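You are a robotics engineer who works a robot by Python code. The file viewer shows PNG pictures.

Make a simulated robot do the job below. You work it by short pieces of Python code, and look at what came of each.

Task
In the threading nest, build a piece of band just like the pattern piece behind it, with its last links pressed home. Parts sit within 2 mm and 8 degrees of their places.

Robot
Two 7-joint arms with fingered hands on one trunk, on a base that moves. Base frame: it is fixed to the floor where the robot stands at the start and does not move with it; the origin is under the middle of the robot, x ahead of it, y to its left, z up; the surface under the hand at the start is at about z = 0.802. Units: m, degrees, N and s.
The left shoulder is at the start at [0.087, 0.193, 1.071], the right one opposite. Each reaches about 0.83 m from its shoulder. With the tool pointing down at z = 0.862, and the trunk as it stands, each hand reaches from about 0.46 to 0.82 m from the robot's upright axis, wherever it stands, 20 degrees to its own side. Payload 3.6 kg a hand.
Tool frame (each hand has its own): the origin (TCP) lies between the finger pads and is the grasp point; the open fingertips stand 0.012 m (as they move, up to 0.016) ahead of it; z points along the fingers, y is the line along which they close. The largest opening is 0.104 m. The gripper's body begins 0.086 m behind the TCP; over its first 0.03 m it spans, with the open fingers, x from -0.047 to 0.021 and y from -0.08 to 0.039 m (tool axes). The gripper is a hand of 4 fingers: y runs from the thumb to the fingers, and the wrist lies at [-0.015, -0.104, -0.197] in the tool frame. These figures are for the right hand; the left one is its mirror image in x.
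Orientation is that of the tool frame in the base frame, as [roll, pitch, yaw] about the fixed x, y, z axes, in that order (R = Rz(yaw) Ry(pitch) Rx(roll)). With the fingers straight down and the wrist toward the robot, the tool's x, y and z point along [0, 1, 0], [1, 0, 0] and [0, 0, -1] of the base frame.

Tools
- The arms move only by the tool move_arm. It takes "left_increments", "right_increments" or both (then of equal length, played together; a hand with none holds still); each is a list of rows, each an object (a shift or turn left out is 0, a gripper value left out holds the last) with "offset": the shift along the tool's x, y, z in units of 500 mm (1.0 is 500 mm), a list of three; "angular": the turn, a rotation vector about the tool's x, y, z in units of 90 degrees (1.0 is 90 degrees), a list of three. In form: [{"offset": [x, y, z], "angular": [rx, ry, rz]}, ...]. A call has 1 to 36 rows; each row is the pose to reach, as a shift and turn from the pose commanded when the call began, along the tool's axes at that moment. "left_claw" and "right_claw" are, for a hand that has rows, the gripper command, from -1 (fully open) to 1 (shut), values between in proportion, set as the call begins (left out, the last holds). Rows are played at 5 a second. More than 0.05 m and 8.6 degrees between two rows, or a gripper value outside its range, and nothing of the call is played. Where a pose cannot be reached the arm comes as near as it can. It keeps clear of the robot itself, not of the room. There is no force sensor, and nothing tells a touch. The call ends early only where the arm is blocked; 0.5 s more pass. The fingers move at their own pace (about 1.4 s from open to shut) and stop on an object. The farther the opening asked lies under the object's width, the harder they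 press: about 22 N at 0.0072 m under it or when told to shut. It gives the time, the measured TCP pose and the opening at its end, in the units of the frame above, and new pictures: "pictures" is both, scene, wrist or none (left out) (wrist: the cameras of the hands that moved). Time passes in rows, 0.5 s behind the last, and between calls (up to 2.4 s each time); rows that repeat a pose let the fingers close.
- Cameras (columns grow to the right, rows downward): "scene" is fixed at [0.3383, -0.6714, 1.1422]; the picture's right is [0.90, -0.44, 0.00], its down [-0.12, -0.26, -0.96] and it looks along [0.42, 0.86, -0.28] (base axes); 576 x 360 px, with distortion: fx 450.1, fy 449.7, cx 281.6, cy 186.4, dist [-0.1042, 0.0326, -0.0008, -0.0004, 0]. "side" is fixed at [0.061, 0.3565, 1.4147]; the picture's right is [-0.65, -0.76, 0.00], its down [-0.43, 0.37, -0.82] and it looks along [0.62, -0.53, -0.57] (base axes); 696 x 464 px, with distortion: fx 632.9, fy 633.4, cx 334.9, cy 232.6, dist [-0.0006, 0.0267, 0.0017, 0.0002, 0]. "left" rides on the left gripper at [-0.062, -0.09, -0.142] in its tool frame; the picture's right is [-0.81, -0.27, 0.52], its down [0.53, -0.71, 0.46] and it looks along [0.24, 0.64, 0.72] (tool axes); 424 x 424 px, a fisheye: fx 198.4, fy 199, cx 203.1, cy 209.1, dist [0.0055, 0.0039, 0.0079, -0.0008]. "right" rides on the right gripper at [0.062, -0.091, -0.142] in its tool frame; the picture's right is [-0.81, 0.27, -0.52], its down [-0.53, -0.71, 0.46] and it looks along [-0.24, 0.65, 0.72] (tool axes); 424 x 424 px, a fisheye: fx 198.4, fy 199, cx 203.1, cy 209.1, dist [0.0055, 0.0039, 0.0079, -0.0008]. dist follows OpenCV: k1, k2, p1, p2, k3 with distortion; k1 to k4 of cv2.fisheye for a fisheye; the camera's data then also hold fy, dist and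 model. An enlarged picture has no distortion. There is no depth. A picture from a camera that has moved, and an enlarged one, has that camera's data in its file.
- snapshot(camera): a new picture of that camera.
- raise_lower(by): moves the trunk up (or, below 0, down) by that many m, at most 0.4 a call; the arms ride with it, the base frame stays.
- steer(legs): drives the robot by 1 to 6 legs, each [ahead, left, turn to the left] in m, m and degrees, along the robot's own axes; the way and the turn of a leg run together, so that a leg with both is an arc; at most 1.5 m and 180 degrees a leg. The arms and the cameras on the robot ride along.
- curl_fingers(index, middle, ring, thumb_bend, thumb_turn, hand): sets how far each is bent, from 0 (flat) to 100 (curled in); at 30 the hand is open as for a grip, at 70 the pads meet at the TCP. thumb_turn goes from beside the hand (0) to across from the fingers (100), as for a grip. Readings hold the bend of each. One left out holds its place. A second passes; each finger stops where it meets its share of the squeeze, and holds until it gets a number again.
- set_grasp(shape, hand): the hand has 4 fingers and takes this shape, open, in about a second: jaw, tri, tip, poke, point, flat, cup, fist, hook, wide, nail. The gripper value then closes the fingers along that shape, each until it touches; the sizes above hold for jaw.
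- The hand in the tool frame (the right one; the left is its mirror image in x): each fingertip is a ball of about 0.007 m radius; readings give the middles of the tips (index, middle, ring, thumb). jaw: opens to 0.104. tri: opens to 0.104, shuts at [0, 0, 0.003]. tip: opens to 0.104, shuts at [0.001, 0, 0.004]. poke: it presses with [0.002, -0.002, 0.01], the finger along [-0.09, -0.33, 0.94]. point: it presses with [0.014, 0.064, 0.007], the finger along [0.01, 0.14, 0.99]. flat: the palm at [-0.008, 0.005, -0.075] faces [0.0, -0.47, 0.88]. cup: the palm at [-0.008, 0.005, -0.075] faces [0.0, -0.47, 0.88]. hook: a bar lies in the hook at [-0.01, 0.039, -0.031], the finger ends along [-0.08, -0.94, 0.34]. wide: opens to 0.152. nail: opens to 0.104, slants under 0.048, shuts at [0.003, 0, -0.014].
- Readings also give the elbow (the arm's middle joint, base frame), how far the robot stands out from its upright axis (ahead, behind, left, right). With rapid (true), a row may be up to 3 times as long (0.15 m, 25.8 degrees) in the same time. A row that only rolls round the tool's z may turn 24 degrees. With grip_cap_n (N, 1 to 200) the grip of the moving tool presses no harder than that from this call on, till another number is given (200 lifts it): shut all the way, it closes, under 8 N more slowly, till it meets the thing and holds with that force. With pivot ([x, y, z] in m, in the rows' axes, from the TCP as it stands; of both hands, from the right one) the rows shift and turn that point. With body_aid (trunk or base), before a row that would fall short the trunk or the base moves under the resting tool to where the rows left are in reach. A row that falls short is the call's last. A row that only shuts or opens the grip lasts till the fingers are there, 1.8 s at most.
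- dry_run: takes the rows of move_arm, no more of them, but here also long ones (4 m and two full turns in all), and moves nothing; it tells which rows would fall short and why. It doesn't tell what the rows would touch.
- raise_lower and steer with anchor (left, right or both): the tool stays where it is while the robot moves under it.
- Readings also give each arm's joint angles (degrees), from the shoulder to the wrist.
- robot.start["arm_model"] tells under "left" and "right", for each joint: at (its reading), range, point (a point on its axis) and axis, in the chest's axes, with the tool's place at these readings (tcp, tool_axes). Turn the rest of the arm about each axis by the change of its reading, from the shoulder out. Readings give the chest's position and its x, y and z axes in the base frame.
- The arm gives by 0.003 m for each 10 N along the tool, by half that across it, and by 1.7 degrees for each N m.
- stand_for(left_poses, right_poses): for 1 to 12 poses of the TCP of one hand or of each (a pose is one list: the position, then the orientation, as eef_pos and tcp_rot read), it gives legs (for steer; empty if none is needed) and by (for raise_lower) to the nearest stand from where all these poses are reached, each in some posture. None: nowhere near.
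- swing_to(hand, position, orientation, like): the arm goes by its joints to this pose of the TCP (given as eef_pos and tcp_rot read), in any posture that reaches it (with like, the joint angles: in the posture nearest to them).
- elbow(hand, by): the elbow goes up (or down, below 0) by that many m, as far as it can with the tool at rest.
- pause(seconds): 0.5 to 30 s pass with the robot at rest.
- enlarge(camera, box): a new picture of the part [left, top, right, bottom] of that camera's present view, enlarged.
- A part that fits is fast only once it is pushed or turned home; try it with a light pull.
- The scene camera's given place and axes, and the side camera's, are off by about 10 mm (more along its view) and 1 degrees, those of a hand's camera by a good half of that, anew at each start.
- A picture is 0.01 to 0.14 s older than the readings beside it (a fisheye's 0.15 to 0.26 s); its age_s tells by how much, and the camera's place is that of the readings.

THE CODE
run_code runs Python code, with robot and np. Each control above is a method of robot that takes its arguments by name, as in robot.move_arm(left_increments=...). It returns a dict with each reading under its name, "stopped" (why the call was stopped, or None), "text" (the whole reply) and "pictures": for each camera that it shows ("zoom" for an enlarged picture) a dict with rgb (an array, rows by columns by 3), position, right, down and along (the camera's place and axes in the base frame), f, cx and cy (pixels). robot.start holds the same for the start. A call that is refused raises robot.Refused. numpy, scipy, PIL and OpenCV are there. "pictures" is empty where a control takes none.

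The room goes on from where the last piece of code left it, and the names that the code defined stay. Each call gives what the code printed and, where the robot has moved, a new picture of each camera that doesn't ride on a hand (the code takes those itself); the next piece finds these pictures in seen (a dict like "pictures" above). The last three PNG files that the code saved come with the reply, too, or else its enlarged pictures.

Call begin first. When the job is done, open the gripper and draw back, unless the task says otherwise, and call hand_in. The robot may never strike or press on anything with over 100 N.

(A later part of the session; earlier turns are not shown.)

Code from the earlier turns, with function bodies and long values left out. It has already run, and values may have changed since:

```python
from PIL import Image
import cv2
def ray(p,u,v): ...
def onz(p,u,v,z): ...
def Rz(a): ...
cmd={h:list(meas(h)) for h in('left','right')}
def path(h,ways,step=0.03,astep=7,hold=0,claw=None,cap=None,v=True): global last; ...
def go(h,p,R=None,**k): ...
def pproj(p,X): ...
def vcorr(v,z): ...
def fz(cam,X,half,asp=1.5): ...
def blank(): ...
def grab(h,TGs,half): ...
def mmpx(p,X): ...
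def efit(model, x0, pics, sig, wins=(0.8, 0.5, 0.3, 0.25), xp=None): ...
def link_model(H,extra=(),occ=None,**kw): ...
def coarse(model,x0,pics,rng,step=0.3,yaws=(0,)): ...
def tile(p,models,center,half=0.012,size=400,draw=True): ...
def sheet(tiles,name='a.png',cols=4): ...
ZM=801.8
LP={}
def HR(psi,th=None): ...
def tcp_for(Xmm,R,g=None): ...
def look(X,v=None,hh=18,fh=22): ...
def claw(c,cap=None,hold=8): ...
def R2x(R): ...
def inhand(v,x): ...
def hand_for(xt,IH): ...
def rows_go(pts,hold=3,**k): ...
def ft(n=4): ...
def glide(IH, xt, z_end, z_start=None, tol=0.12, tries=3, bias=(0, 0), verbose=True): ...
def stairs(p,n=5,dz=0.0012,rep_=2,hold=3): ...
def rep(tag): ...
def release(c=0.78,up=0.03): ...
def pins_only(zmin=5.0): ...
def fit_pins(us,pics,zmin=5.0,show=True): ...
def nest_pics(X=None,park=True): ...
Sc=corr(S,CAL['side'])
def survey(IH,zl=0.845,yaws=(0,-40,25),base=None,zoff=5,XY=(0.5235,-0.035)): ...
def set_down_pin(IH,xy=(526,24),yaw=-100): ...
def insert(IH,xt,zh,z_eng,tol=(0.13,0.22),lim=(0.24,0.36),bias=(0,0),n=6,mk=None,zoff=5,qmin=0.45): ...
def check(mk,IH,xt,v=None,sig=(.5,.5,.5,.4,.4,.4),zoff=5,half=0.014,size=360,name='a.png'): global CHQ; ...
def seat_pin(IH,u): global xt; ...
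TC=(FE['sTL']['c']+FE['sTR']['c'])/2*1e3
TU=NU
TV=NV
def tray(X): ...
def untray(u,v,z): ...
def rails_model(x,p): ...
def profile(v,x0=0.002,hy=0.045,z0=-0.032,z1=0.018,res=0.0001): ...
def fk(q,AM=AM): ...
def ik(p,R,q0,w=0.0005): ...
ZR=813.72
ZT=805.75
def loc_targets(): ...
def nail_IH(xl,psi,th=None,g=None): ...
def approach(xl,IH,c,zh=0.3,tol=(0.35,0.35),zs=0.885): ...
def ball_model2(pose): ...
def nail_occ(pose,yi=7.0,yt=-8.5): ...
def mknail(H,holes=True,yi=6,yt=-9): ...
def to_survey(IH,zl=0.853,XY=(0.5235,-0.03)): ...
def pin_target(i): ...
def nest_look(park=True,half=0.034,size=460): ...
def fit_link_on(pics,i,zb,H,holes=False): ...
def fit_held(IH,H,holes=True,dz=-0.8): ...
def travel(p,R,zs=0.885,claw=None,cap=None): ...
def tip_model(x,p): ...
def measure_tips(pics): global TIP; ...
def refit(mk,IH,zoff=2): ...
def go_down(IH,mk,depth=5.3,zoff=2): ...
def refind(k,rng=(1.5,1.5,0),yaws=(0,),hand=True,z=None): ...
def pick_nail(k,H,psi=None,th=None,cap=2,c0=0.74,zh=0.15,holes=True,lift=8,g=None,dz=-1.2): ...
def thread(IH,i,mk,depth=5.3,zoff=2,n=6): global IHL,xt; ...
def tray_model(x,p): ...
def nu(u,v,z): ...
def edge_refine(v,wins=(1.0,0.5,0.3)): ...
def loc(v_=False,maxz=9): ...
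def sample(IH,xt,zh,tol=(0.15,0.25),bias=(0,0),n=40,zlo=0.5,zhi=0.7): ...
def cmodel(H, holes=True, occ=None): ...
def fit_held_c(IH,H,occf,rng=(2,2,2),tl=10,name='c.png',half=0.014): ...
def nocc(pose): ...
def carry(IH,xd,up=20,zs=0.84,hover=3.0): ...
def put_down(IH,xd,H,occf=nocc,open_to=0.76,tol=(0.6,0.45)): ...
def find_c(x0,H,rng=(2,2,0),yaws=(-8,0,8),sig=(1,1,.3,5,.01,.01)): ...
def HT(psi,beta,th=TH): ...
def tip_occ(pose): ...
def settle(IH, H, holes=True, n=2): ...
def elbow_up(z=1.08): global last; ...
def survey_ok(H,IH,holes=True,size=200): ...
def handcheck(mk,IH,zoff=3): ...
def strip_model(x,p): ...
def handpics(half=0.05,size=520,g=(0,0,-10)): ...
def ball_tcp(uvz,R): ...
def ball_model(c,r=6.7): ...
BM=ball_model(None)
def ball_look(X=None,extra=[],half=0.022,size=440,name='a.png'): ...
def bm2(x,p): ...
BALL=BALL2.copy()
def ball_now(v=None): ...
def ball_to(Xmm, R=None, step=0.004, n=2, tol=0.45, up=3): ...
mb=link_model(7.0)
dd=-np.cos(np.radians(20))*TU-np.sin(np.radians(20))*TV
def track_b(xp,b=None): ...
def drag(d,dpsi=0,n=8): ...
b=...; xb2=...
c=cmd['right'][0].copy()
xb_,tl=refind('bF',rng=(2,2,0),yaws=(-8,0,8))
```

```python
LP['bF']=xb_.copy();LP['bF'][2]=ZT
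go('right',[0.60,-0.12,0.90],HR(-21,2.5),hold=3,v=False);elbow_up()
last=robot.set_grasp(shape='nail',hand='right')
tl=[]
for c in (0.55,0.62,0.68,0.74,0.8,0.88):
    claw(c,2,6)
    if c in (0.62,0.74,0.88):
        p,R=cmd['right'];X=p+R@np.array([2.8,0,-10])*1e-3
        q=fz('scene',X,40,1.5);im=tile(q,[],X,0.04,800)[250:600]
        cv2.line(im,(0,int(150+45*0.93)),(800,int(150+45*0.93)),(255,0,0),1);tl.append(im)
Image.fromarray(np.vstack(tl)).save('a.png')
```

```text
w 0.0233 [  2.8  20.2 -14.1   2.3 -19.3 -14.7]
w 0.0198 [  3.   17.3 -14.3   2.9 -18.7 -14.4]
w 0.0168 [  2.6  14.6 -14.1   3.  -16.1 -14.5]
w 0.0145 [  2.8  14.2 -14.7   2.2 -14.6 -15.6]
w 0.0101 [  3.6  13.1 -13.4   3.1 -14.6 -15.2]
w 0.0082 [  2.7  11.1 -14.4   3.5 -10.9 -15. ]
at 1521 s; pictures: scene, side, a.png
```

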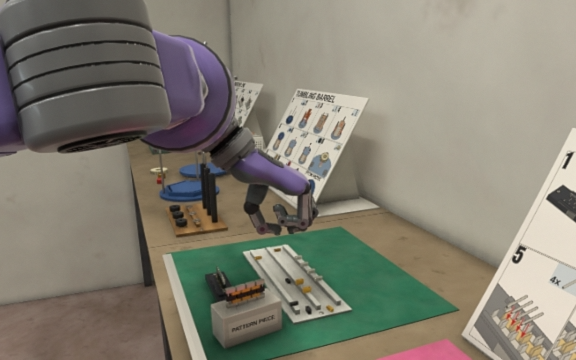

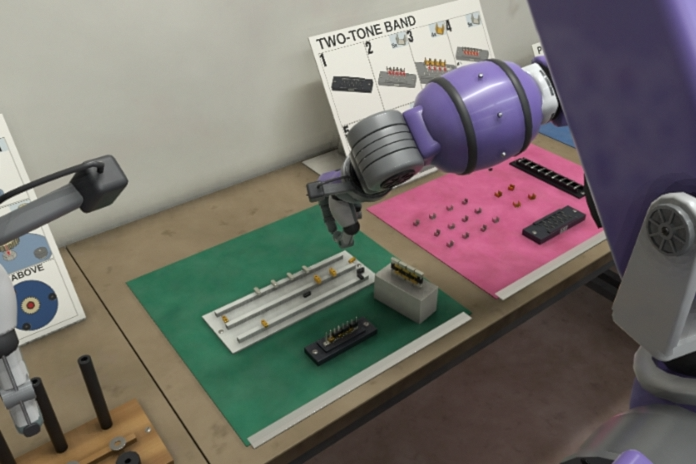

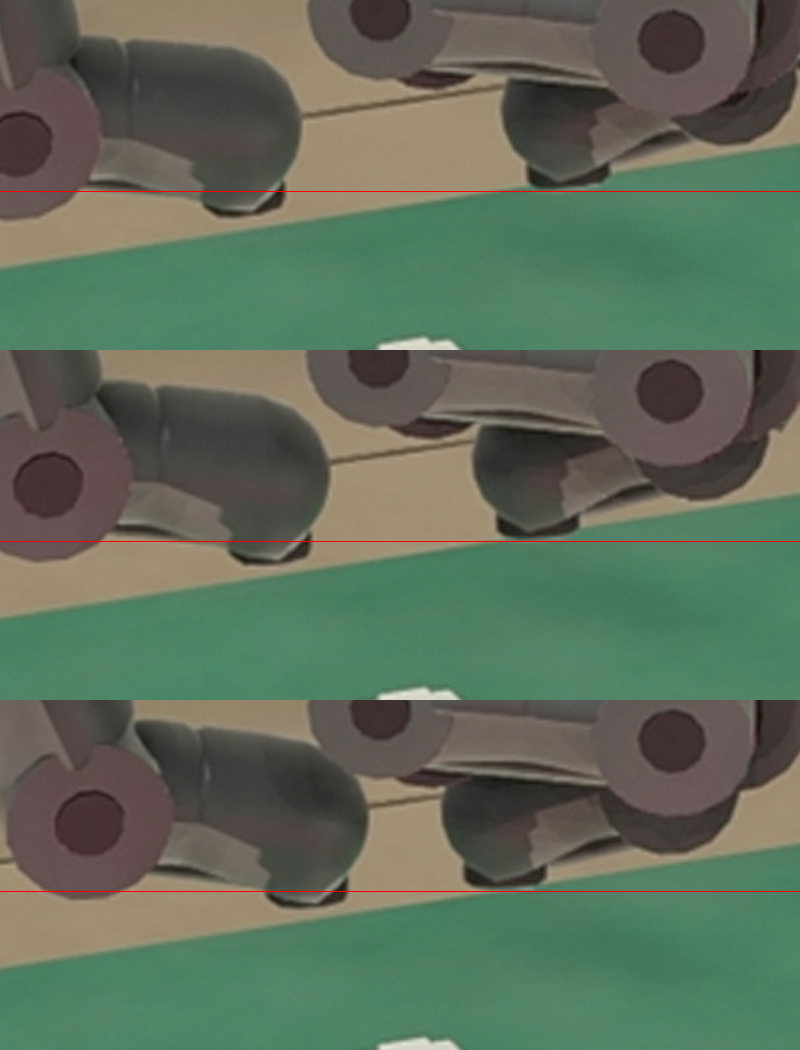

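```python
claw(0.54,2,4)
go('right',[0.605,-0.13,0.90],HR(45,2.5),hold=1,v=False)
xl=LP['bF'].copy();psi=xl[3]+180
IH=nail_IH(xl,psi,3.0)
p,R=hand_for(xl,IH);travel(p+[0,0,0.012],R,0.885,claw=0.62);go('right',p+[0,0,0.010],hold=5,v=False);elbow_up()
v=loc(True);print(ft(2))
v,pics=look((xl[:3]+[0,10,10])*1e-3,v,hh=45,fh=40)
sheet([tile(q,[(mb,xl)],(xl[:3]+[0,12,10])*1e-3,0.04,600) for q in pics[:2]])
```

```text
w 0.0242 [  1.9  18.5 -13.8   2.9 -19.8 -14.6]
elbow [0.3471, -0.3632, 1.0833] None
true-cmd [-0.42  0.35  0.83] [-0.1   0.16 -0.13] {'kT': 0.08} 188 [0.06 0.1  0.14] 4
[[2.6, 17.5, -13.9], [3.0, -16.9, -15.3]]
at 1530 s; pictures: scene, side, a.png
```

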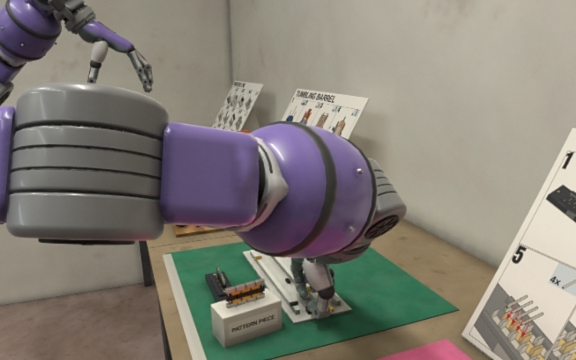

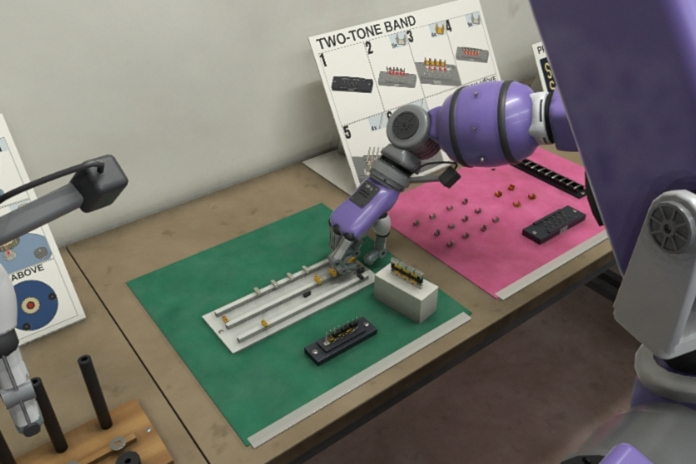

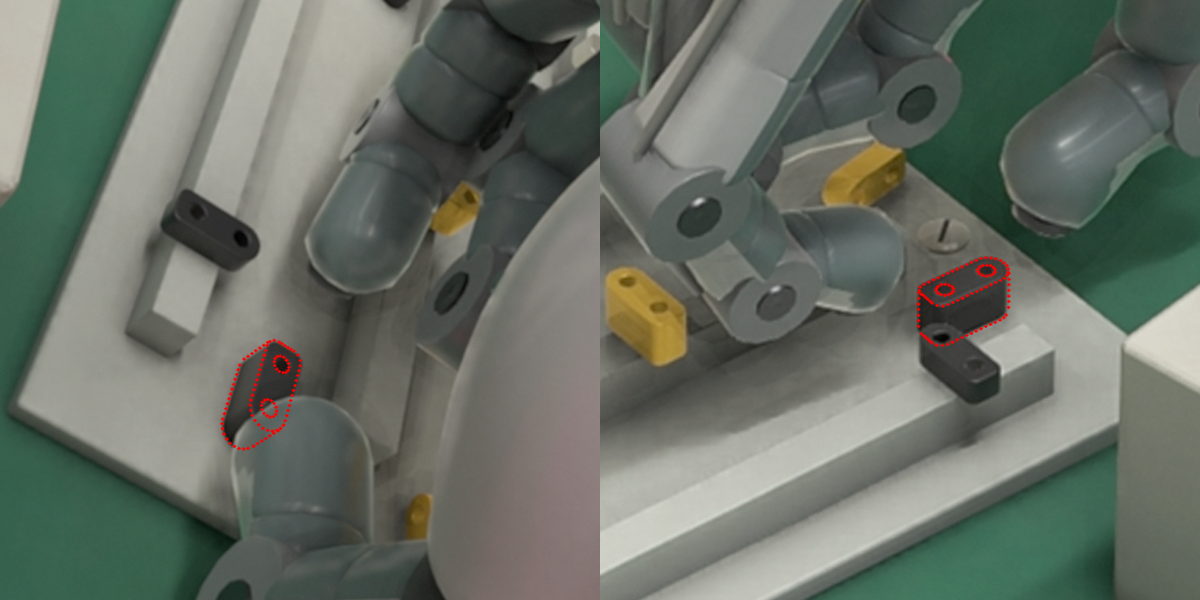

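```python
def tile_ray(p,center,half,size,px):
    c=pproj(p,center)[0];hp=half*1e3/mmpx(p,center);k=size/(2*hp)
    return ray(p,*(c+(np.array(px)-size/2)/k))
def tri2(r1,r2):
    A=np.zeros((3,3));bb=np.zeros(3)
    for o,d in (r1,r2):
        d=d/np.linalg.norm(d);M=np.eye(3)-np.outer(d,d);A+=M;bb+=M@o
    X=np.linalg.solve(A,bb);d=r1[1]/np.linalg.norm(r1[1]);return X*1e3,np.linalg.norm(np.cross(X-r1[0],d))*2e3
Xc=(xl[:3]+[0,12,10])*1e-3
for nm,a,b_ in [('idx DIP cap',(364,118),(175,301)),('mid DIP cap',(451,292),(316,103)),('idx ball',(366,233),(252,258)),('thumb ball',(302,462),(455,168))]:
    X3,e=tri2(tile_ray(pics[0],Xc,0.04,600,a),tile_ray(pics[1],Xc,0.04,600,b_));print(nm,np.round(tray(X3),1),round(e,2),np.round(v['R'].T@(X3-v['p']*1e3),1))
```

```text
idx DIP cap [-76.5 -20.3 828.7] 0.7 [  7.8  34.9 -15.8]
mid DIP cap [-107.6  -10.1  840.9] 0.26 [ -3.1   4.8 -29.6]
idx ball [-92.6 -15.2 825.7] 0.78 [  2.3  18.9 -13.6]
thumb ball [-127.3  -15.4  824.1] 0.13 [  1.6 -15.8 -13.7]
at 1530 s; pictures: none, as the robot has not moved
```

```python
GEN=np.array([2.4,1.3,-5.45])
IH=nail_IH(xl,psi,3.0,GEN)
v=sample(IH,xl,0.6,(0.45,0.45),zlo=0.3,zhi=0.35)
if v is not None:
    IH=inhand(v,xl)
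    v,pics=look((xl[:3]+[0,0,4])*1e-3,v,hh=24,fh=24);t0=[tile(q,[(mb,xl)],(xl[:3]+[0,0,4])*1e-3,0.02,330) for q in pics]
    claw(0.70,2,5);claw(1.0,2,14)
    go('right',cmd['right'][0]+[0,0,0.008],step=0.002,hold=6,v=False)
    IH,q=fit_held(IH,7.0,True,-0.3)
    sheet(t0,'b.png');print(np.round(IH[0],2),np.round(R2x(IH[1]),1))
```

```text
hover after 5 tries: 0.13,-0.17,0.0 sd 0.14
w 0.0171 [  3.2  16.4 -13.3   2.6 -14.5 -14.8]
w 0.0105 [  2.6  12.4 -13.6   2.6 -13.6 -15.1]
held: change [ 0.2 -1.  -1.2  3.3  3.2  1.8] [0.49, 0.78, 0.53] [[3.3, 11.3, -14.2], [2.6, -13.6, -15.1]] 1
[ 1.88  0.14 -3.67] [ -93.4   -0.3 -178.2]
at 1551 s; pictures: scene, side, c.png, b.png
```

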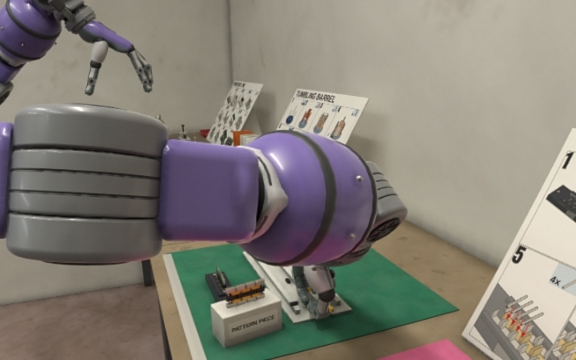

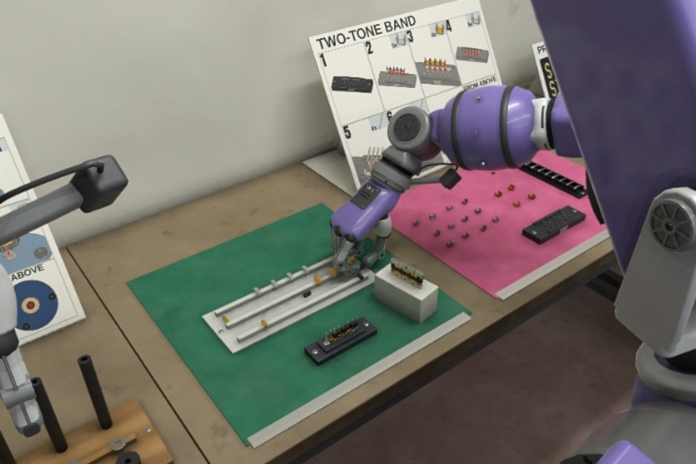

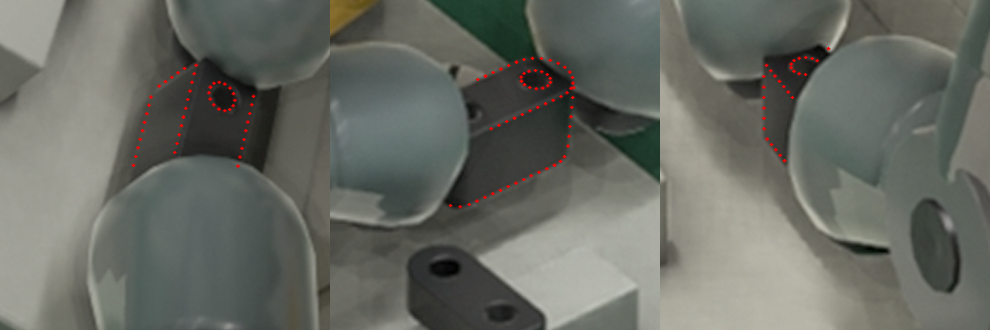

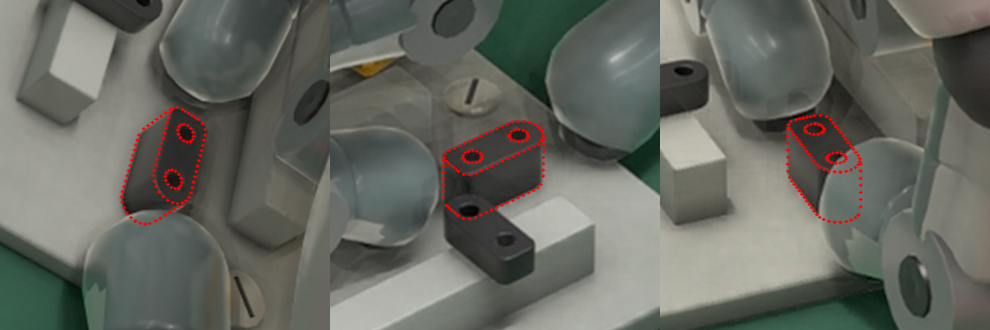

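```python
IH,q,d=settle(IH,7.0,True,n=2)
```

```text
held: change [-0.3 -0.   0.3 -0.8 -0.7 -4.9] [0.56, 0.64, 0.7] [[3.3, 11.3, -14.2], [2.6, -13.6, -15.1]] 1
held: change [ 0.3 -0.1 -0.1  0.7  1.1  5.3] [0.47, 0.79, 0.59] [[3.3, 11.3, -14.2], [2.6, -13.6, -15.1]] 1
in hand [ 1.9   0.05 -3.91] [ -93.3   -0.7 -177.7] last change 0.28
at 1558 s; pictures: scene, side, c.png
```

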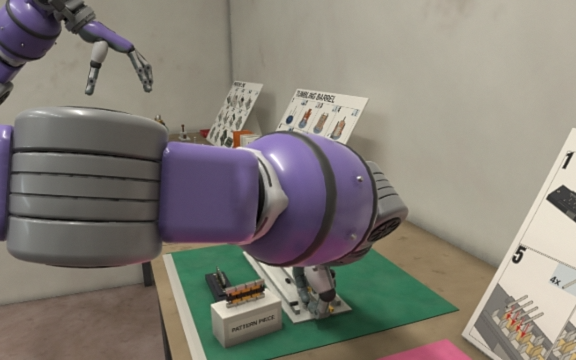

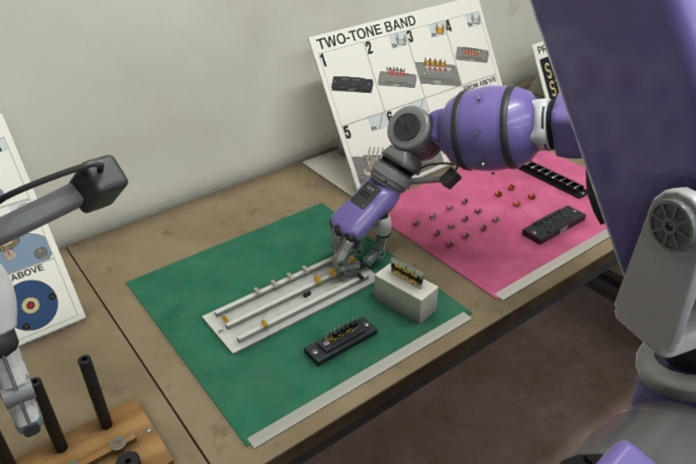

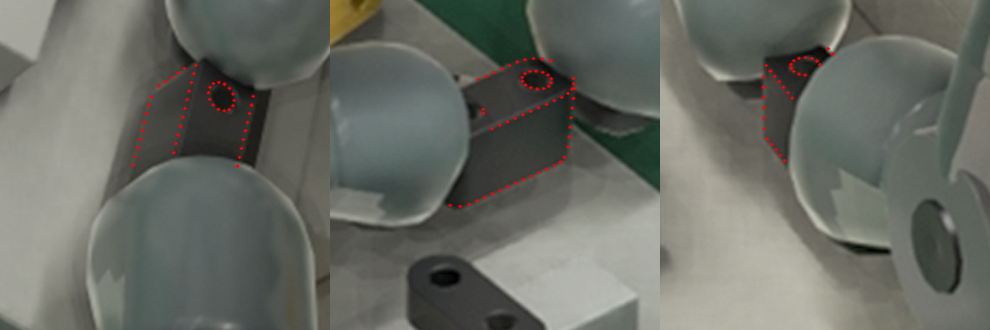

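```python
xd=np.r_[550,60,ZM,-95,0,0]
pd_,Rd=hand_for(xd,IH);c=cmd['right'][0].copy()
r=path('right',[([c[0],c[1],0.832],None,0.006),([0.615,0.0,0.832],Rd,0.015),([pd_[0],pd_[1],0.832],Rd,0.015),(pd_+[0,0,0.005],None,0.006)],hold=5,v=False)
elbow_up();v=loc(True)
IH,q=fit_held(IH,7.0,True,0);print(np.round(IH[0],2),np.round(R2x(IH[1]),1))
```

```text
true-cmd [-0.89 -0.82 -0.11] [ 0.35 -0.07 -0.1 ] {'gF': 0.02, 'g1': 0.04, 'kF': 0.04, 'sTL': 0.03, 'sNL': 0.07} 120 [0.05 0.03 0.11] 7
held: change [ -2.2   0.1   2.5  29.6   5.  -28.1] [0.83, 0.76, 0.19] [[3.7, 4.4, -13.6], [1.2, -7.3, -14.8]] 5
[ 4.21 -0.21 -6.34] [-123.    -4.6  154. ]
at 1564 s; pictures: scene, side, c.png
```

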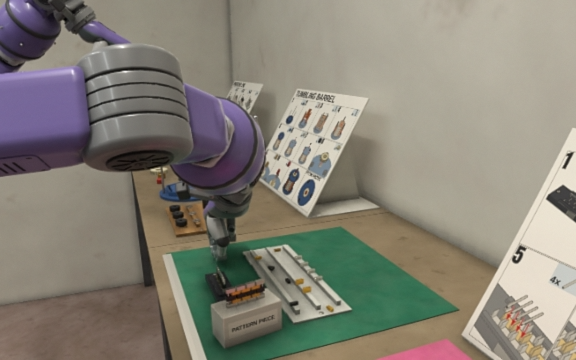

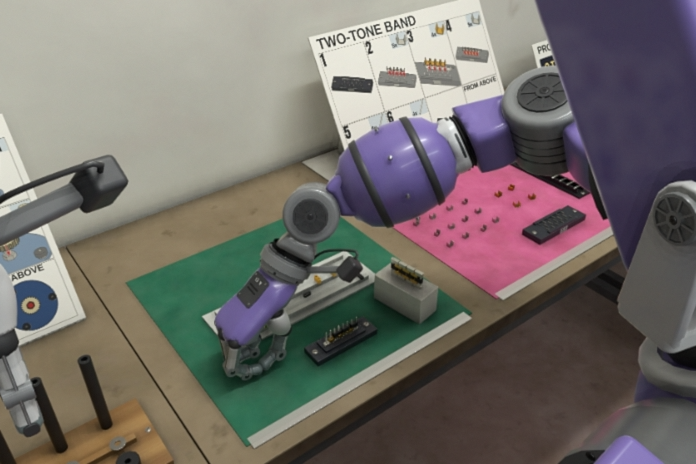

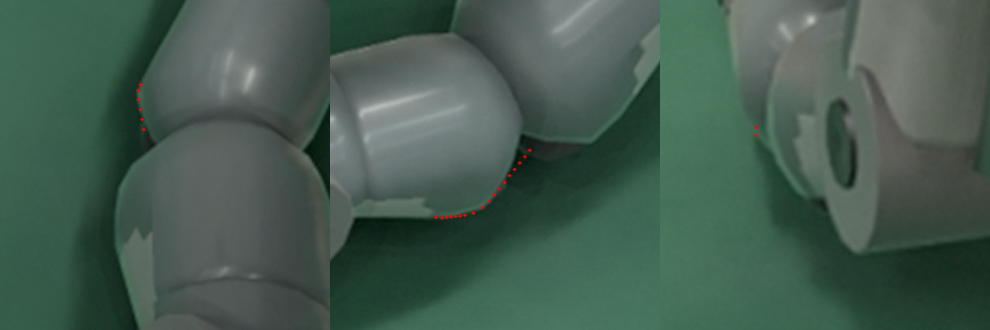

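```python
go('right',cmd['right'][0]+[0,0,0.03],step=0.008,hold=1,v=False)
path('right',[([0.56,0.03,0.90],None),([0.57,-0.10,0.93],HR(10))],claw=0.7,hold=4,v=False);elbow_up()
za=robot.enlarge(camera='side',box=[195,240,385,365])['pictures']['zoom']
zb=robot.enlarge(camera='scene',box=[225,235,365,325])['pictures']['zoom']
Image.fromarray(za['rgb']).resize((1044,690)).save('a.png');Image.fromarray(zb['rgb']).resize((1008,648)).save('b.png')
```

```text
at 1569 s; pictures: scene, side, a.png, b.png
```

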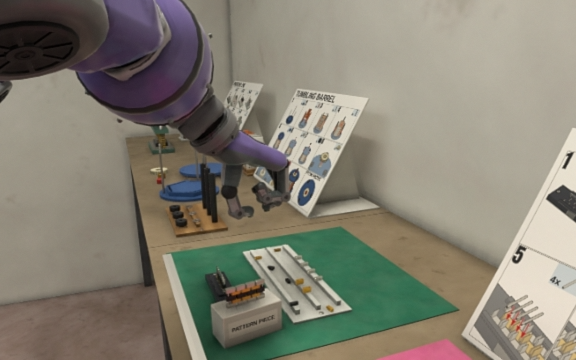

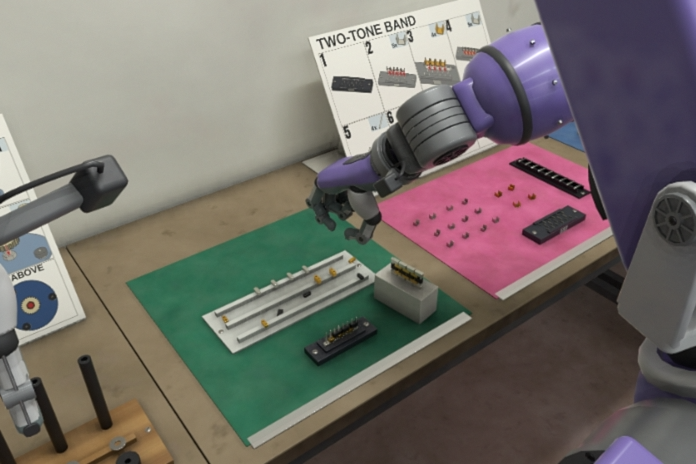

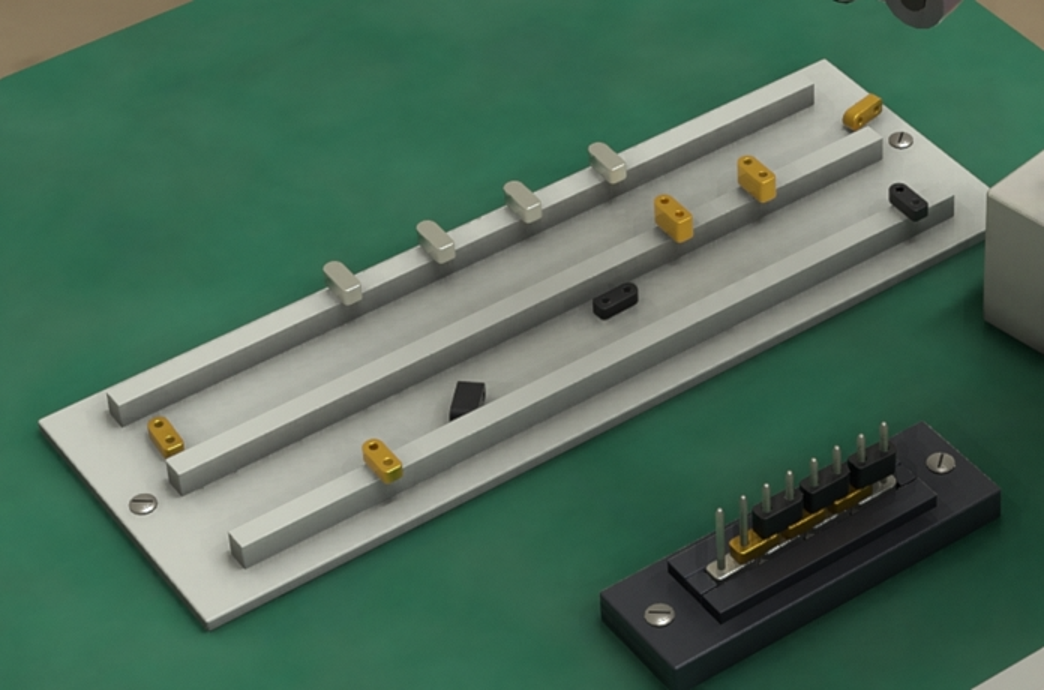

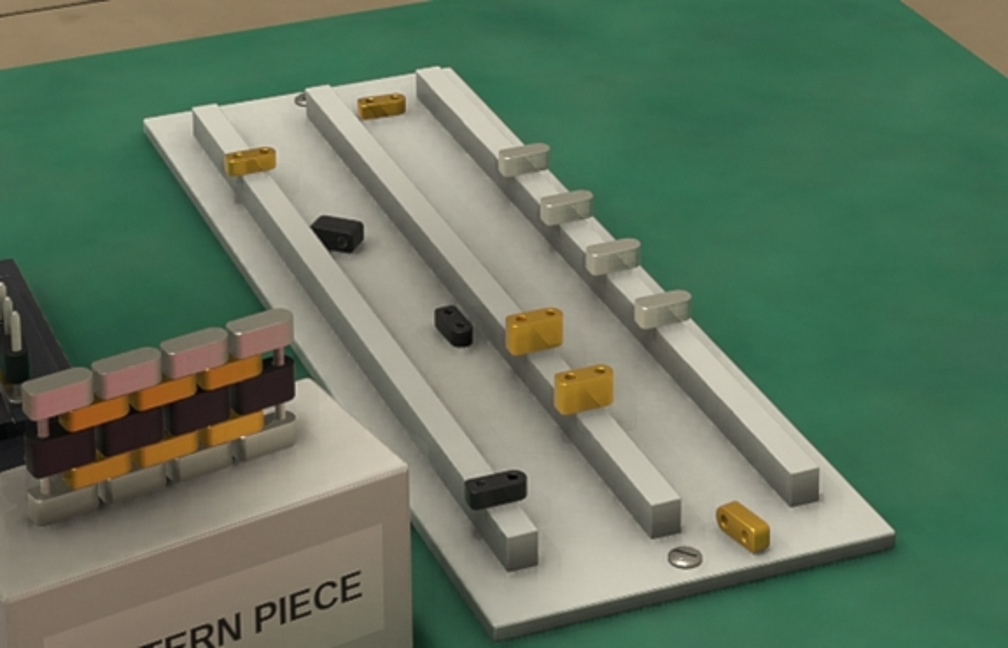

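```python
Xs=onz(Sc,279.8,312.6,(ZT+3.5)*1e-3)*1e3;print(tray(Xs))
last=robot.set_grasp(shape='poke',hand='right')
Rq=HR(40,6)
go('right',tcp_for(Xs+[12,-12,45],Rq,BALL),Rq,hold=5,v=False);elbow_up()
X=np.r_[Xs[:2],ZT+2.8]*1e-3;v=loc();w=grab('right',[X],18);w['e']=v['e']
pics=[vcorr(w,z) for z in w['z']]+[fz('side',X,30),fz('scene',X,24)];m=cmodel(7.0)
res=[]
for yw in (120,-60):
    x0=np.r_[X*1e3,yw,0,90];x=coarse(m,x0,pics,(3,3,0),0.4,(-20,-10,0,10,20));x,s,q=efit(m,x,pics,(1,1,.3,5,.01,.01));print(np.round(x,2),q,np.round(tray(x),2));res.append(x)
sheet([tile(p,[(m,x)],X,0.016,330) for x in res for p in pics],cols=3)
```

```text
[ 37.4513 -20.0584 809.25  ]
[617.8  -25.2  808.4  131.77   0.    90.  ] [0.58, 0.51, 0.49] [ 37.59 -20.7  808.4 ]
[618.04 -25.44 808.36 -48.4   -0.    90.  ] [0.47, 0.38, 0.46] [ 37.38 -20.43 808.36]
at 1573 s; pictures: scene, side, a.png
```

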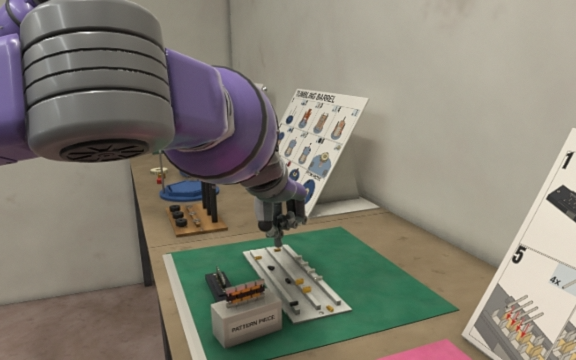

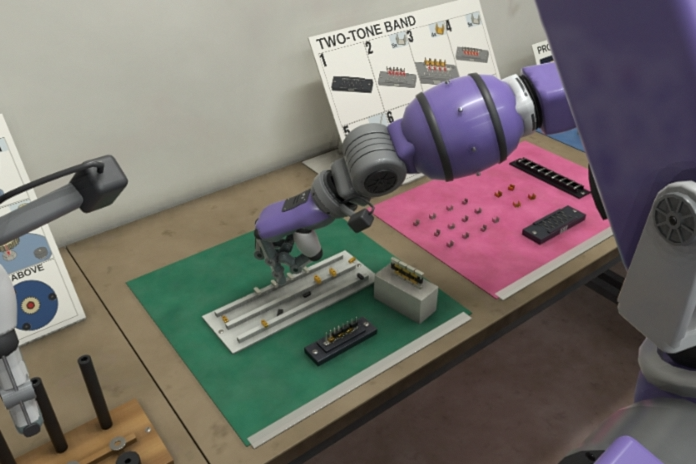

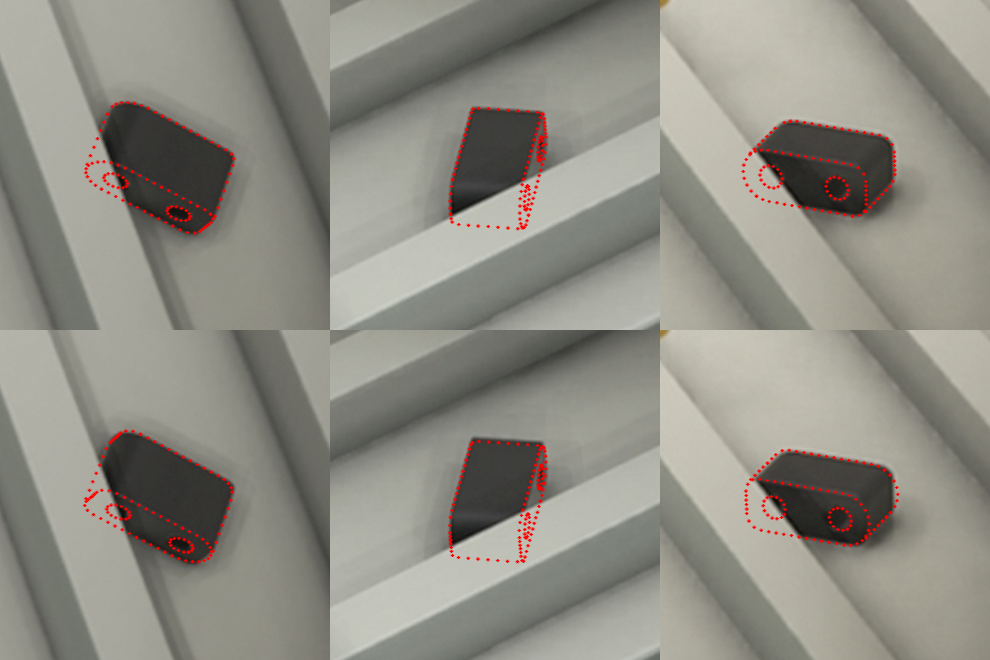

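```python
xB=res[0].copy()
RAILS=[(-111.5,111.5,vv-3.5,vv+3.5) for vv in(-32,0,32)]
def rail_d(P):
    P=np.atleast_2d(P);u=(P-TC[:2])@TU[:2];w=(P-TC[:2])@TV[:2]
    return np.min([np.hypot(np.maximum(0,np.maximum(a-u,u-b)),np.maximum(0,np.maximum(c-w,w-d))) for a,b,c,d in RAILS],0)
def R2(a): c,s=np.cos(a),np.sin(a);return np.array([[c,-s],[s,c]])
def corners(s,W): return s[:2]+np.array([[6.6,W/2],[6.6,-W/2],[-6.6,W/2],[-6.6,-W/2]])@R2(s[2]).T
def simpush(s,P,W,re,mu=0.6,c=5.0):
    s=np.array(s,float);dm=1e9
    for k in range(1,len(P)):
        Rm=R2(s[2]);q=Rm.T@(P[k]-s[:2]);cp=np.array([np.clip(q[0],-6.3,5.6),np.clip(q[1],-W/2+.2,W/2-.2)]);d=cp-q;L=np.linalg.norm(d)
        if L>=re: continue
        n=d/L;t=np.array([-n[1],n[0]]);vp=Rm.T@(P[k]-P[k-1]);pen=re-L
        vp=vp+(pen-vp@n)*n;rp=np.array([-cp[1],cp[0]]);M=np.eye(2)+np.outer(rp,rp)/c**2;f=np.linalg.solve(M,vp)
        if abs(f@t)>mu*(f@n): f=n+np.sign(f@t)*mu*t;f=f*pen/max(1e-6,n@M@f)
        s[:2]+=Rm@f;s[2]+=rp@f/c**2
        if k%3==0: dm=min(dm,rail_d(corners(s,W)).min())
    return s,min(dm,rail_d(corners(s,W)).min())
def plan_push(x,W,lam,goal,re,obst,ydir,N=2500,maxrot=65,wp=(0.5,5.0),edge=126.0):
    s0=np.r_[x[:2],np.radians(x[3])];bestp=None;rg=np.random.default_rng(1);cand=[]
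    def ev(a,h,L,kp):
        e=np.array([np.cos(a),np.sin(a)]);Rm=R2(s0[2])
        for r in np.arange(9,18,0.25):
            q=Rm.T@(e*r)
            if np.linalg.norm(q-np.clip(q,[-6.6,-W/2],[6.6,W/2]))>=8.0+1.2*max(0,-e@ydir): break
        n=max(3,int(L/0.6));ang=a+np.pi+h+kp*np.arange(n)*L/n
        P=s0[:2]+e*r+np.vstack([[0,0],np.cumsum(np.c_[np.cos(ang),np.sin(ang)]*L/n,0)])
        if min(rail_d(P).min(),rail_d(P+1.5*ydir).min())<7.5: return None
        if any(np.linalg.norm(P-o,axis=1).min()<16 for o in obst): return None
        cs=[];so=[]
        for mu,c in((0.6,5.0),(0.3,5.8)):
            s,dm=simpush(s0,P,W,re,mu,c);so.append(s)
            if dm<0.8 or abs(np.degrees(s[2]-s0[2]))>maxrot or np.abs((corners(s,W)-TC[:2])@TU[:2]).max()>edge+2: return None
            dp=s[:2]-goal;cs.append(abs(np.degrees(s[2])-lam)+wp[0]*abs(dp@TU[:2])+wp[1]*max(0,abs(dp@TV[:2])-0.3)+0.1*L)
        return (np.mean(cs),P,so,(a,h,L,kp))
    for i in range(N):
        o=ev(rg.uniform(0,2*np.pi),rg.uniform(-0.9,0.9),rg.uniform(3,24),rg.uniform(-0.07,0.07))
        if o: cand.append(o)
    cand.sort(key=lambda o:o[0]);bestp=cand[0]
    for i in range(500):
        b=cand[rg.integers(min(5,len(cand)))] if i<200 else bestp
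        o=ev(*(np.array(b[3])+rg.normal(size=4)*[0.06,0.08,1.2,0.01]))
        if o and o[0]<bestp[0]: bestp=o
    print('plan cost %.1f'%bestp[0],[np.round(np.r_[tray(np.r_[s[:2],0])[:2],np.degrees(s[2])],1) for s in bestp[2]],'ball',np.round(tray(np.r_[bestp[1][0],0])[:2],1),np.round(tray(np.r_[bestp[1][-1],0])[:2],1))
    return bestp
def see_c(x0,H,rng=(3,3,0),yaws=(-20,-10,0,10,20),name='a.png'):
    X=np.array(x0[:3])*1e-3;v=loc();w=grab('right',[X],18);w['e']=v['e']
    pics=[vcorr(w,z) for z in w['z']]+[fz('side',X,30)];m=cmodel(H,occ=rail_occ)
    x=coarse(m,x0,pics,rng,0.4,yaws);x,s,q=efit(m,x,pics,(1,1,.1,5,.01,.01));print('link',np.round(tray(x),2),round(x[3],1),q)
    tl=[tile(p,[(m,x)],X,0.016,300) for p in pics]
    if name: sheet(tl,name)
    return x,q,tl
def rail_occ(X,p):
    o=p['position']*1e3;Xm=X*1e3;w=np.ones(len(X))
    for z in (ZR+0.3,ZR-2,ZR-4):
        t=(z-Xm[:,2])/(o[2]-Xm[:,2]);P=Xm+(o-Xm)*t[:,None];w*=~((t>0)&(rail_d(P[:,:2])<0.4))
    return w
# slide to the middle of the channel
Rp=HR(85,21);ztop=ZT+5.6
go('right',tcp_for(np.r_[xB[:2],845],Rp,BALL),Rp,hold=3,v=False)
v,b=ball_to(np.r_[xB[:2],ztop+6.7+2.0],step=0.005,n=4,tol=0.4);print(ft(2))
v,b,pics=ball_look(X=(xB[:3]+[0,0,5])*1e-3,extra=[(cmodel(7.0),xB)],half=0.018,size=400)
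```

```text
ball at [ 37.51 -20.94 820.4 ] err [-0.25 -0.06  0.35]
[[1.7, -1.0, 2.9], [6.2, -3.0, -40.8]]
ball [ 37.49 -20.94 820.4 ] sd 0.06
at 1579 s; pictures: scene, side, a.png
```

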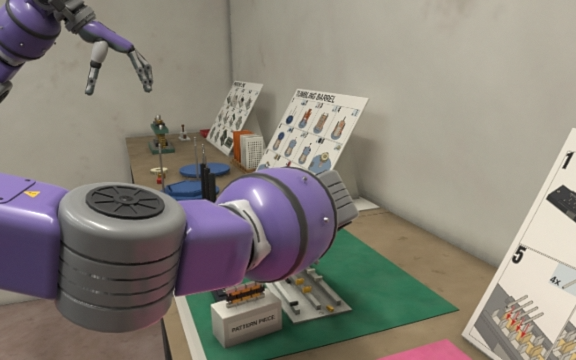

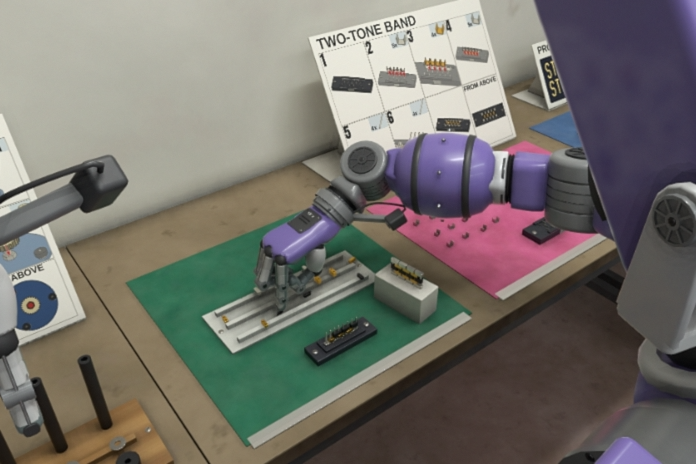

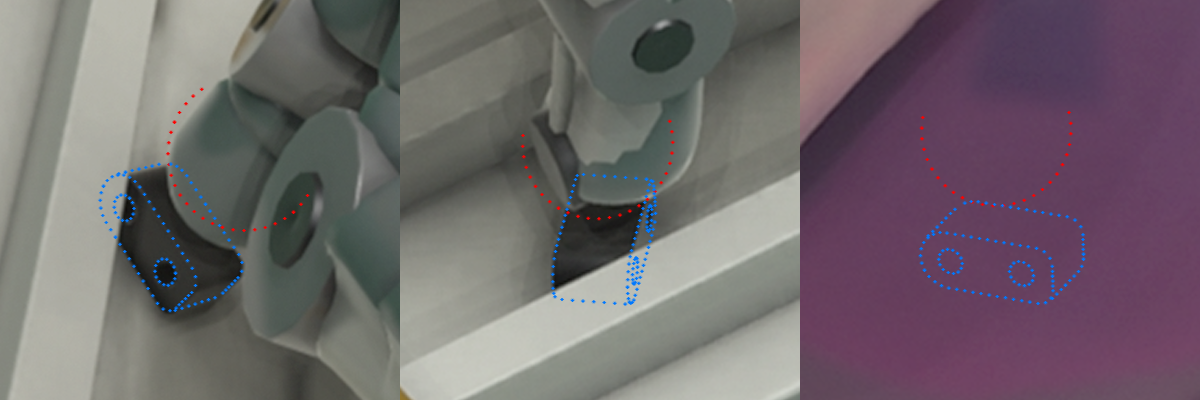

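```python
Xc=(xB[:3]+[0,0,5])*1e-3
X3,e=tri2(tile_ray(pics[0],Xc,0.018,400,(243,174)),tile_ray(pics[1],Xc,0.018,400,(227,128)));print(np.round(tray(X3),2),e)
def ball_fit(v,pics,b0,sig=0.8):
    Rt=v['R'];nail=Rt@np.array([0,0.94,0.33]);ax=Rt@np.array([-0.09,-0.33,0.94]);th_c=v['p']*1e3+Rt@np.array([7,-22,-28.])
    def m(x,p):
        cc=np.array(x[:3]);d=cc-p['position']*1e3;d/=np.linalg.norm(d);a=np.cross(d,ax);a/=np.linalg.norm(a);b=np.cross(d,a);b*=np.sign(b@ax)
        t=np.linspace(0,np.pi,36);N=np.outer(np.cos(t),a)+np.outer(np.sin(t),b);X=cc+6.6*N;T=-np.outer(np.sin(t),a)+np.outer(np.cos(t),b)
        W=(N@nail<0.35)*1.0
        if np.linalg.norm(p['position']-v['p'])<0.25: W*=(N@Rt[:,0]>-0.2)
        return X*1e-3,T,W
    x,s,q=efit(m,list(b0),pics,[sig]*3,wins=(1.2,.8,.5,.3));return np.array(x),q,m
x,q,m=ball_fit(v,pics[:2],X3);print(np.round(tray(x),2),q,np.round(v['R'].T@(x-v['p']*1e3),2),BALL)
sheet([tile(p,[(m,x)],x*1e-3,0.014,400) for p in pics[:2]])
```

```text
[ 34.4  -20.99 820.61] 0.15153464631124366
[ 34.6  -21.02 820.67] [0.84, 0.94] [ 1.73 -0.92  3.64] [1.6464 1.6855 4.9296]
at 1579 s; pictures: a.png
```

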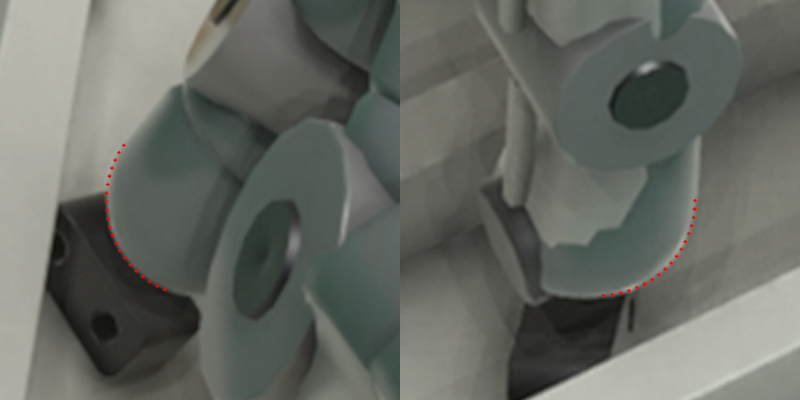

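```python
BALL=v['R'].T@(x-v['p']*1e3)
def ball_cal(name=None):
    global BALL
    v,b=ball_now();v,pics=look(b*1e-3,v,hh=30,fh=26);o=[]
    for t in (-2.5,-1.2,0,1.2,2.5):
        x,q,m=ball_fit(v,pics[:2],b+v['R']@np.array([0,0.88,0.47])*t);o.append((sum(q)-0.02*abs(t),x,q,m))
    _,x,q,m=max(o,key=lambda a:a[0]);B2=v['R'].T@(x-v['p']*1e3)
    ok=min(q)>0.45 and np.abs(B2-[1.7,0.3,4.2]).max()<3
    print('ball cal',np.round(B2,2),q,ok)
    if ok: BALL=B2
    if name: sheet([tile(p,[(m,x)],x*1e-3,0.014,300) for p in pics[:2]],name)
    return ok
def top_drag(x,ztop,d,press=0.7):
    v,b=ball_to(np.r_[x[:2],ztop+6.6+2.0],step=0.005,n=4,tol=0.4)
    c=cmd['right'][0].copy();dz=(b[2]-6.6-ztop+press)*1e-3
    rows_go([c-[0,0,dz/2]]*2+[c-[0,0,dz]],hold=4)
    go('right',cmd['right'][0]+np.array(d)*1e-3,step=0.0015,hold=4,v=False)
    c=cmd['right'][0].copy();rows_go([c+[0,0,0.0015],c+[0,0,0.003],c+[0,0,0.007],c+[0,0,0.014]],hold=0)
def look_from(x,d=(14,8,32)):
    R=cmd['right'][1];go('right',tcp_for(np.array(x[:3])+d[0]*TU+d[1]*TV+[0,0,d[2]],R,BALL),step=0.012,hold=5,v=False)
top_drag(xB,ztop,TV*7.5)
x0=xB+np.r_[TV*6.5,0,0,0];look_from(x0)
xB,q,tl=see_c(x0,7.0);ball_cal('b.png')
```

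```text
ball at [ 37.8  -20.9  820.34] err [-0.18  0.23  0.39]
link [ 38.46 -13.52 808.43] 131.2 [0.81, 0.75]
ball cal [ 1.65 -0.22  3.58] [1.0, 0.94] True
at 1588 s; pictures: scene, side, a.png, b.png
```

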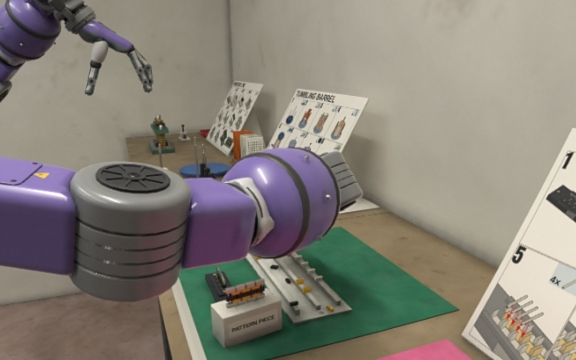

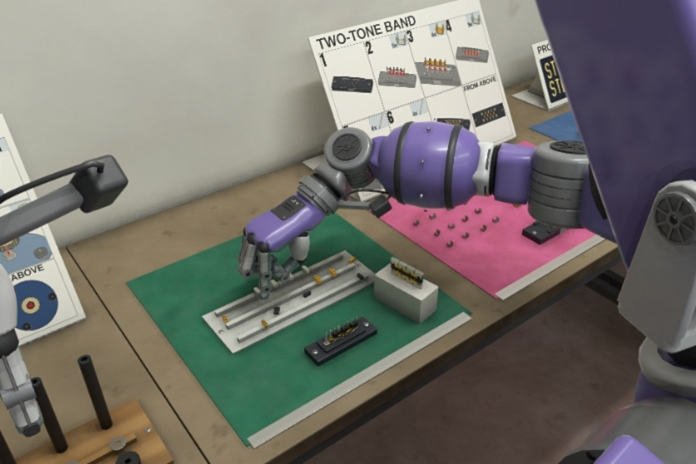

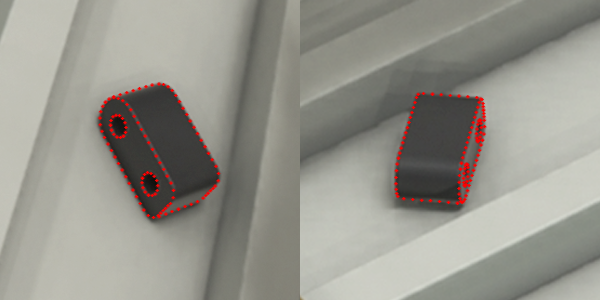

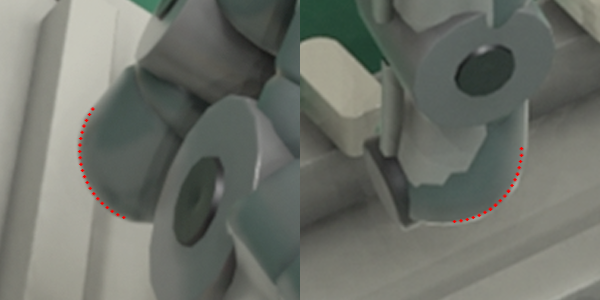

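```python
Rp=HR(85,15)
def do_push(pl,zc):
    P=pl[1];R=Rp
    go('right',tcp_for(np.r_[P[0],zc+16],R,BALL),R,step=0.012,hold=1,v=False)
    v,b=ball_to(np.r_[P[0],zc],step=0.004,n=3,tol=0.45,up=5)
    off=cmd['right'][0]-b*1e-3
    Q=list(P[2::2])+[P[-1]]
    rows_go([np.r_[q,zc]*1e-3+off for q in Q],hold=4)
    d=P[-1]-P[-3];d=np.r_[d/np.linalg.norm(d),0];c=cmd['right'][0].copy()
    rows_go([c-d*0.0012+[0,0,0.001],c-d*0.0015+[0,0,0.004],c-d*0.0015+[0,0,0.009],c-d*0.0015+[0,0,0.016]],hold=0)
def push_step(x,W,lam,goal,obst,zc=ZT+8.2,**k):
    re=np.sqrt(6.6**2-(zc-ZT-5.6)**2)
    pl=plan_push(x,W,lam,goal,re,obst,Rp[:2,1]/np.linalg.norm(Rp[:2,1]),**k)
    do_push(pl,zc);s=np.mean(pl[2],0);x0=np.r_[s[:2],x[2],np.degrees(s[2]),x[4],x[5]]
    look_from(x0);x,q,tl=see_c(x0,W,rng=(3.2,3.2,0),yaws=(-30,-20,-10,0,10,20,30));ball_cal();return x,q,tl
goalB=untray(40,-16,0)[:2];obB=[LP['g1'][:2],untray(-16.4,-9.9,0)[:2]]
xB,q,tl=push_step(xB,7.0,-5,goalB,obB)
```

```text
plan cost 132.3 [array([ 33.6, -10.9,  94.8]), array([ 33.4, -10.4, 100.9])] ball [ 52.4 -20.3] [ 45.4 -11. ]
ball at [ 52.49 -20.14 814.23] err [0.15 0.07 0.28]
link [ 32.81 -11.77 808.45] 130.4 [0.84, 0.76]
ball cal [ 1.77 -0.46  3.24] [0.95, 0.67] True
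at 1604 s; pictures: scene, side, a.png
```

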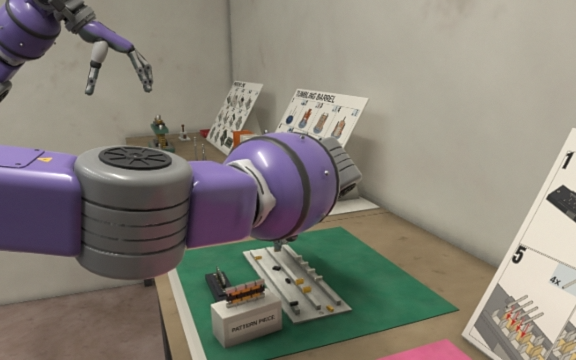

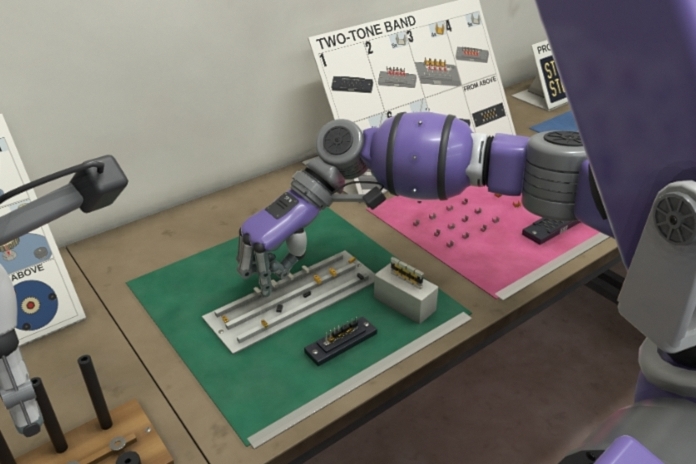

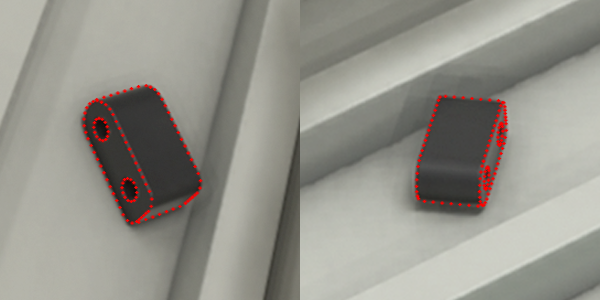

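```python
xprev=np.r_[untray(38.46,-13.52,808.43),131.2,0,90]
pl=plan_push(xprev,7.0,-5,goalB,np.sqrt(6.6**2-2.6**2),obB,Rp[:2,1]/np.linalg.norm(Rp[:2,1]))
print([tuple(np.round(tray(np.r_[p,0])[:2],1)) for p in pl[1][::3]])
for mu in (0,0.15,0.3,0.6,1.0):
    for c in (4,6,8):
        s,_=simpush(np.r_[xprev[:2],np.radians(131.2)],pl[1],7.0,5.95,mu,c);print(mu,c,np.round(tray(np.r_[s[:2],0])[:2],1),round(np.degrees(s[2]),1))
blank()
```

```text
plan cost 132.3 [array([ 33.6, -10.9,  94.8]), array([ 33.4, -10.4, 100.9])] ball [ 52.4 -20.3] [ 45.4 -11. ]
[(np.float64(52.4), np.float64(-20.3)), (np.float64(51.3), np.float64(-18.8)), (np.float64(50.2), np.float64(-17.3)), (np.float64(49.1), np.float64(-15.9)), (np.float64(48.0), np.float64(-14.4)), (np.float64(46.9), np.float64(-13.0)), (np.float64(45.7), np.float64(-11.5))]
0 4 [ 35.9 -13.3] 143.4
0 6 [ 35.5 -13.3] 138.2
0 8 [ 35.3 -13.4] 135.6
0.15 4 [ 33.7 -11.7] 90.9
0.15 6 [ 34.1 -12.5] 131.3
0.15 8 [ 34.4 -12.7] 132.5
0.3 4 [ 33.7 -11.7] 90.2
0.3 6 [ 33.4 -10.4] 102.7
0.3 8 [ 33.  -10.9] 122.2
0.6 4 [ 33.8 -11.7] 89.5
0.6 6 [ 33.5 -10.4] 102.3
0.6 8 [33.3 -9.4] 111.1
1.0 4 [ 33.8 -11.7] 88.7
1.0 6 [ 33.5 -10.4] 101.9
1.0 8 [33.3 -9.4] 110.9
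at 1604 s; pictures: a.png
```

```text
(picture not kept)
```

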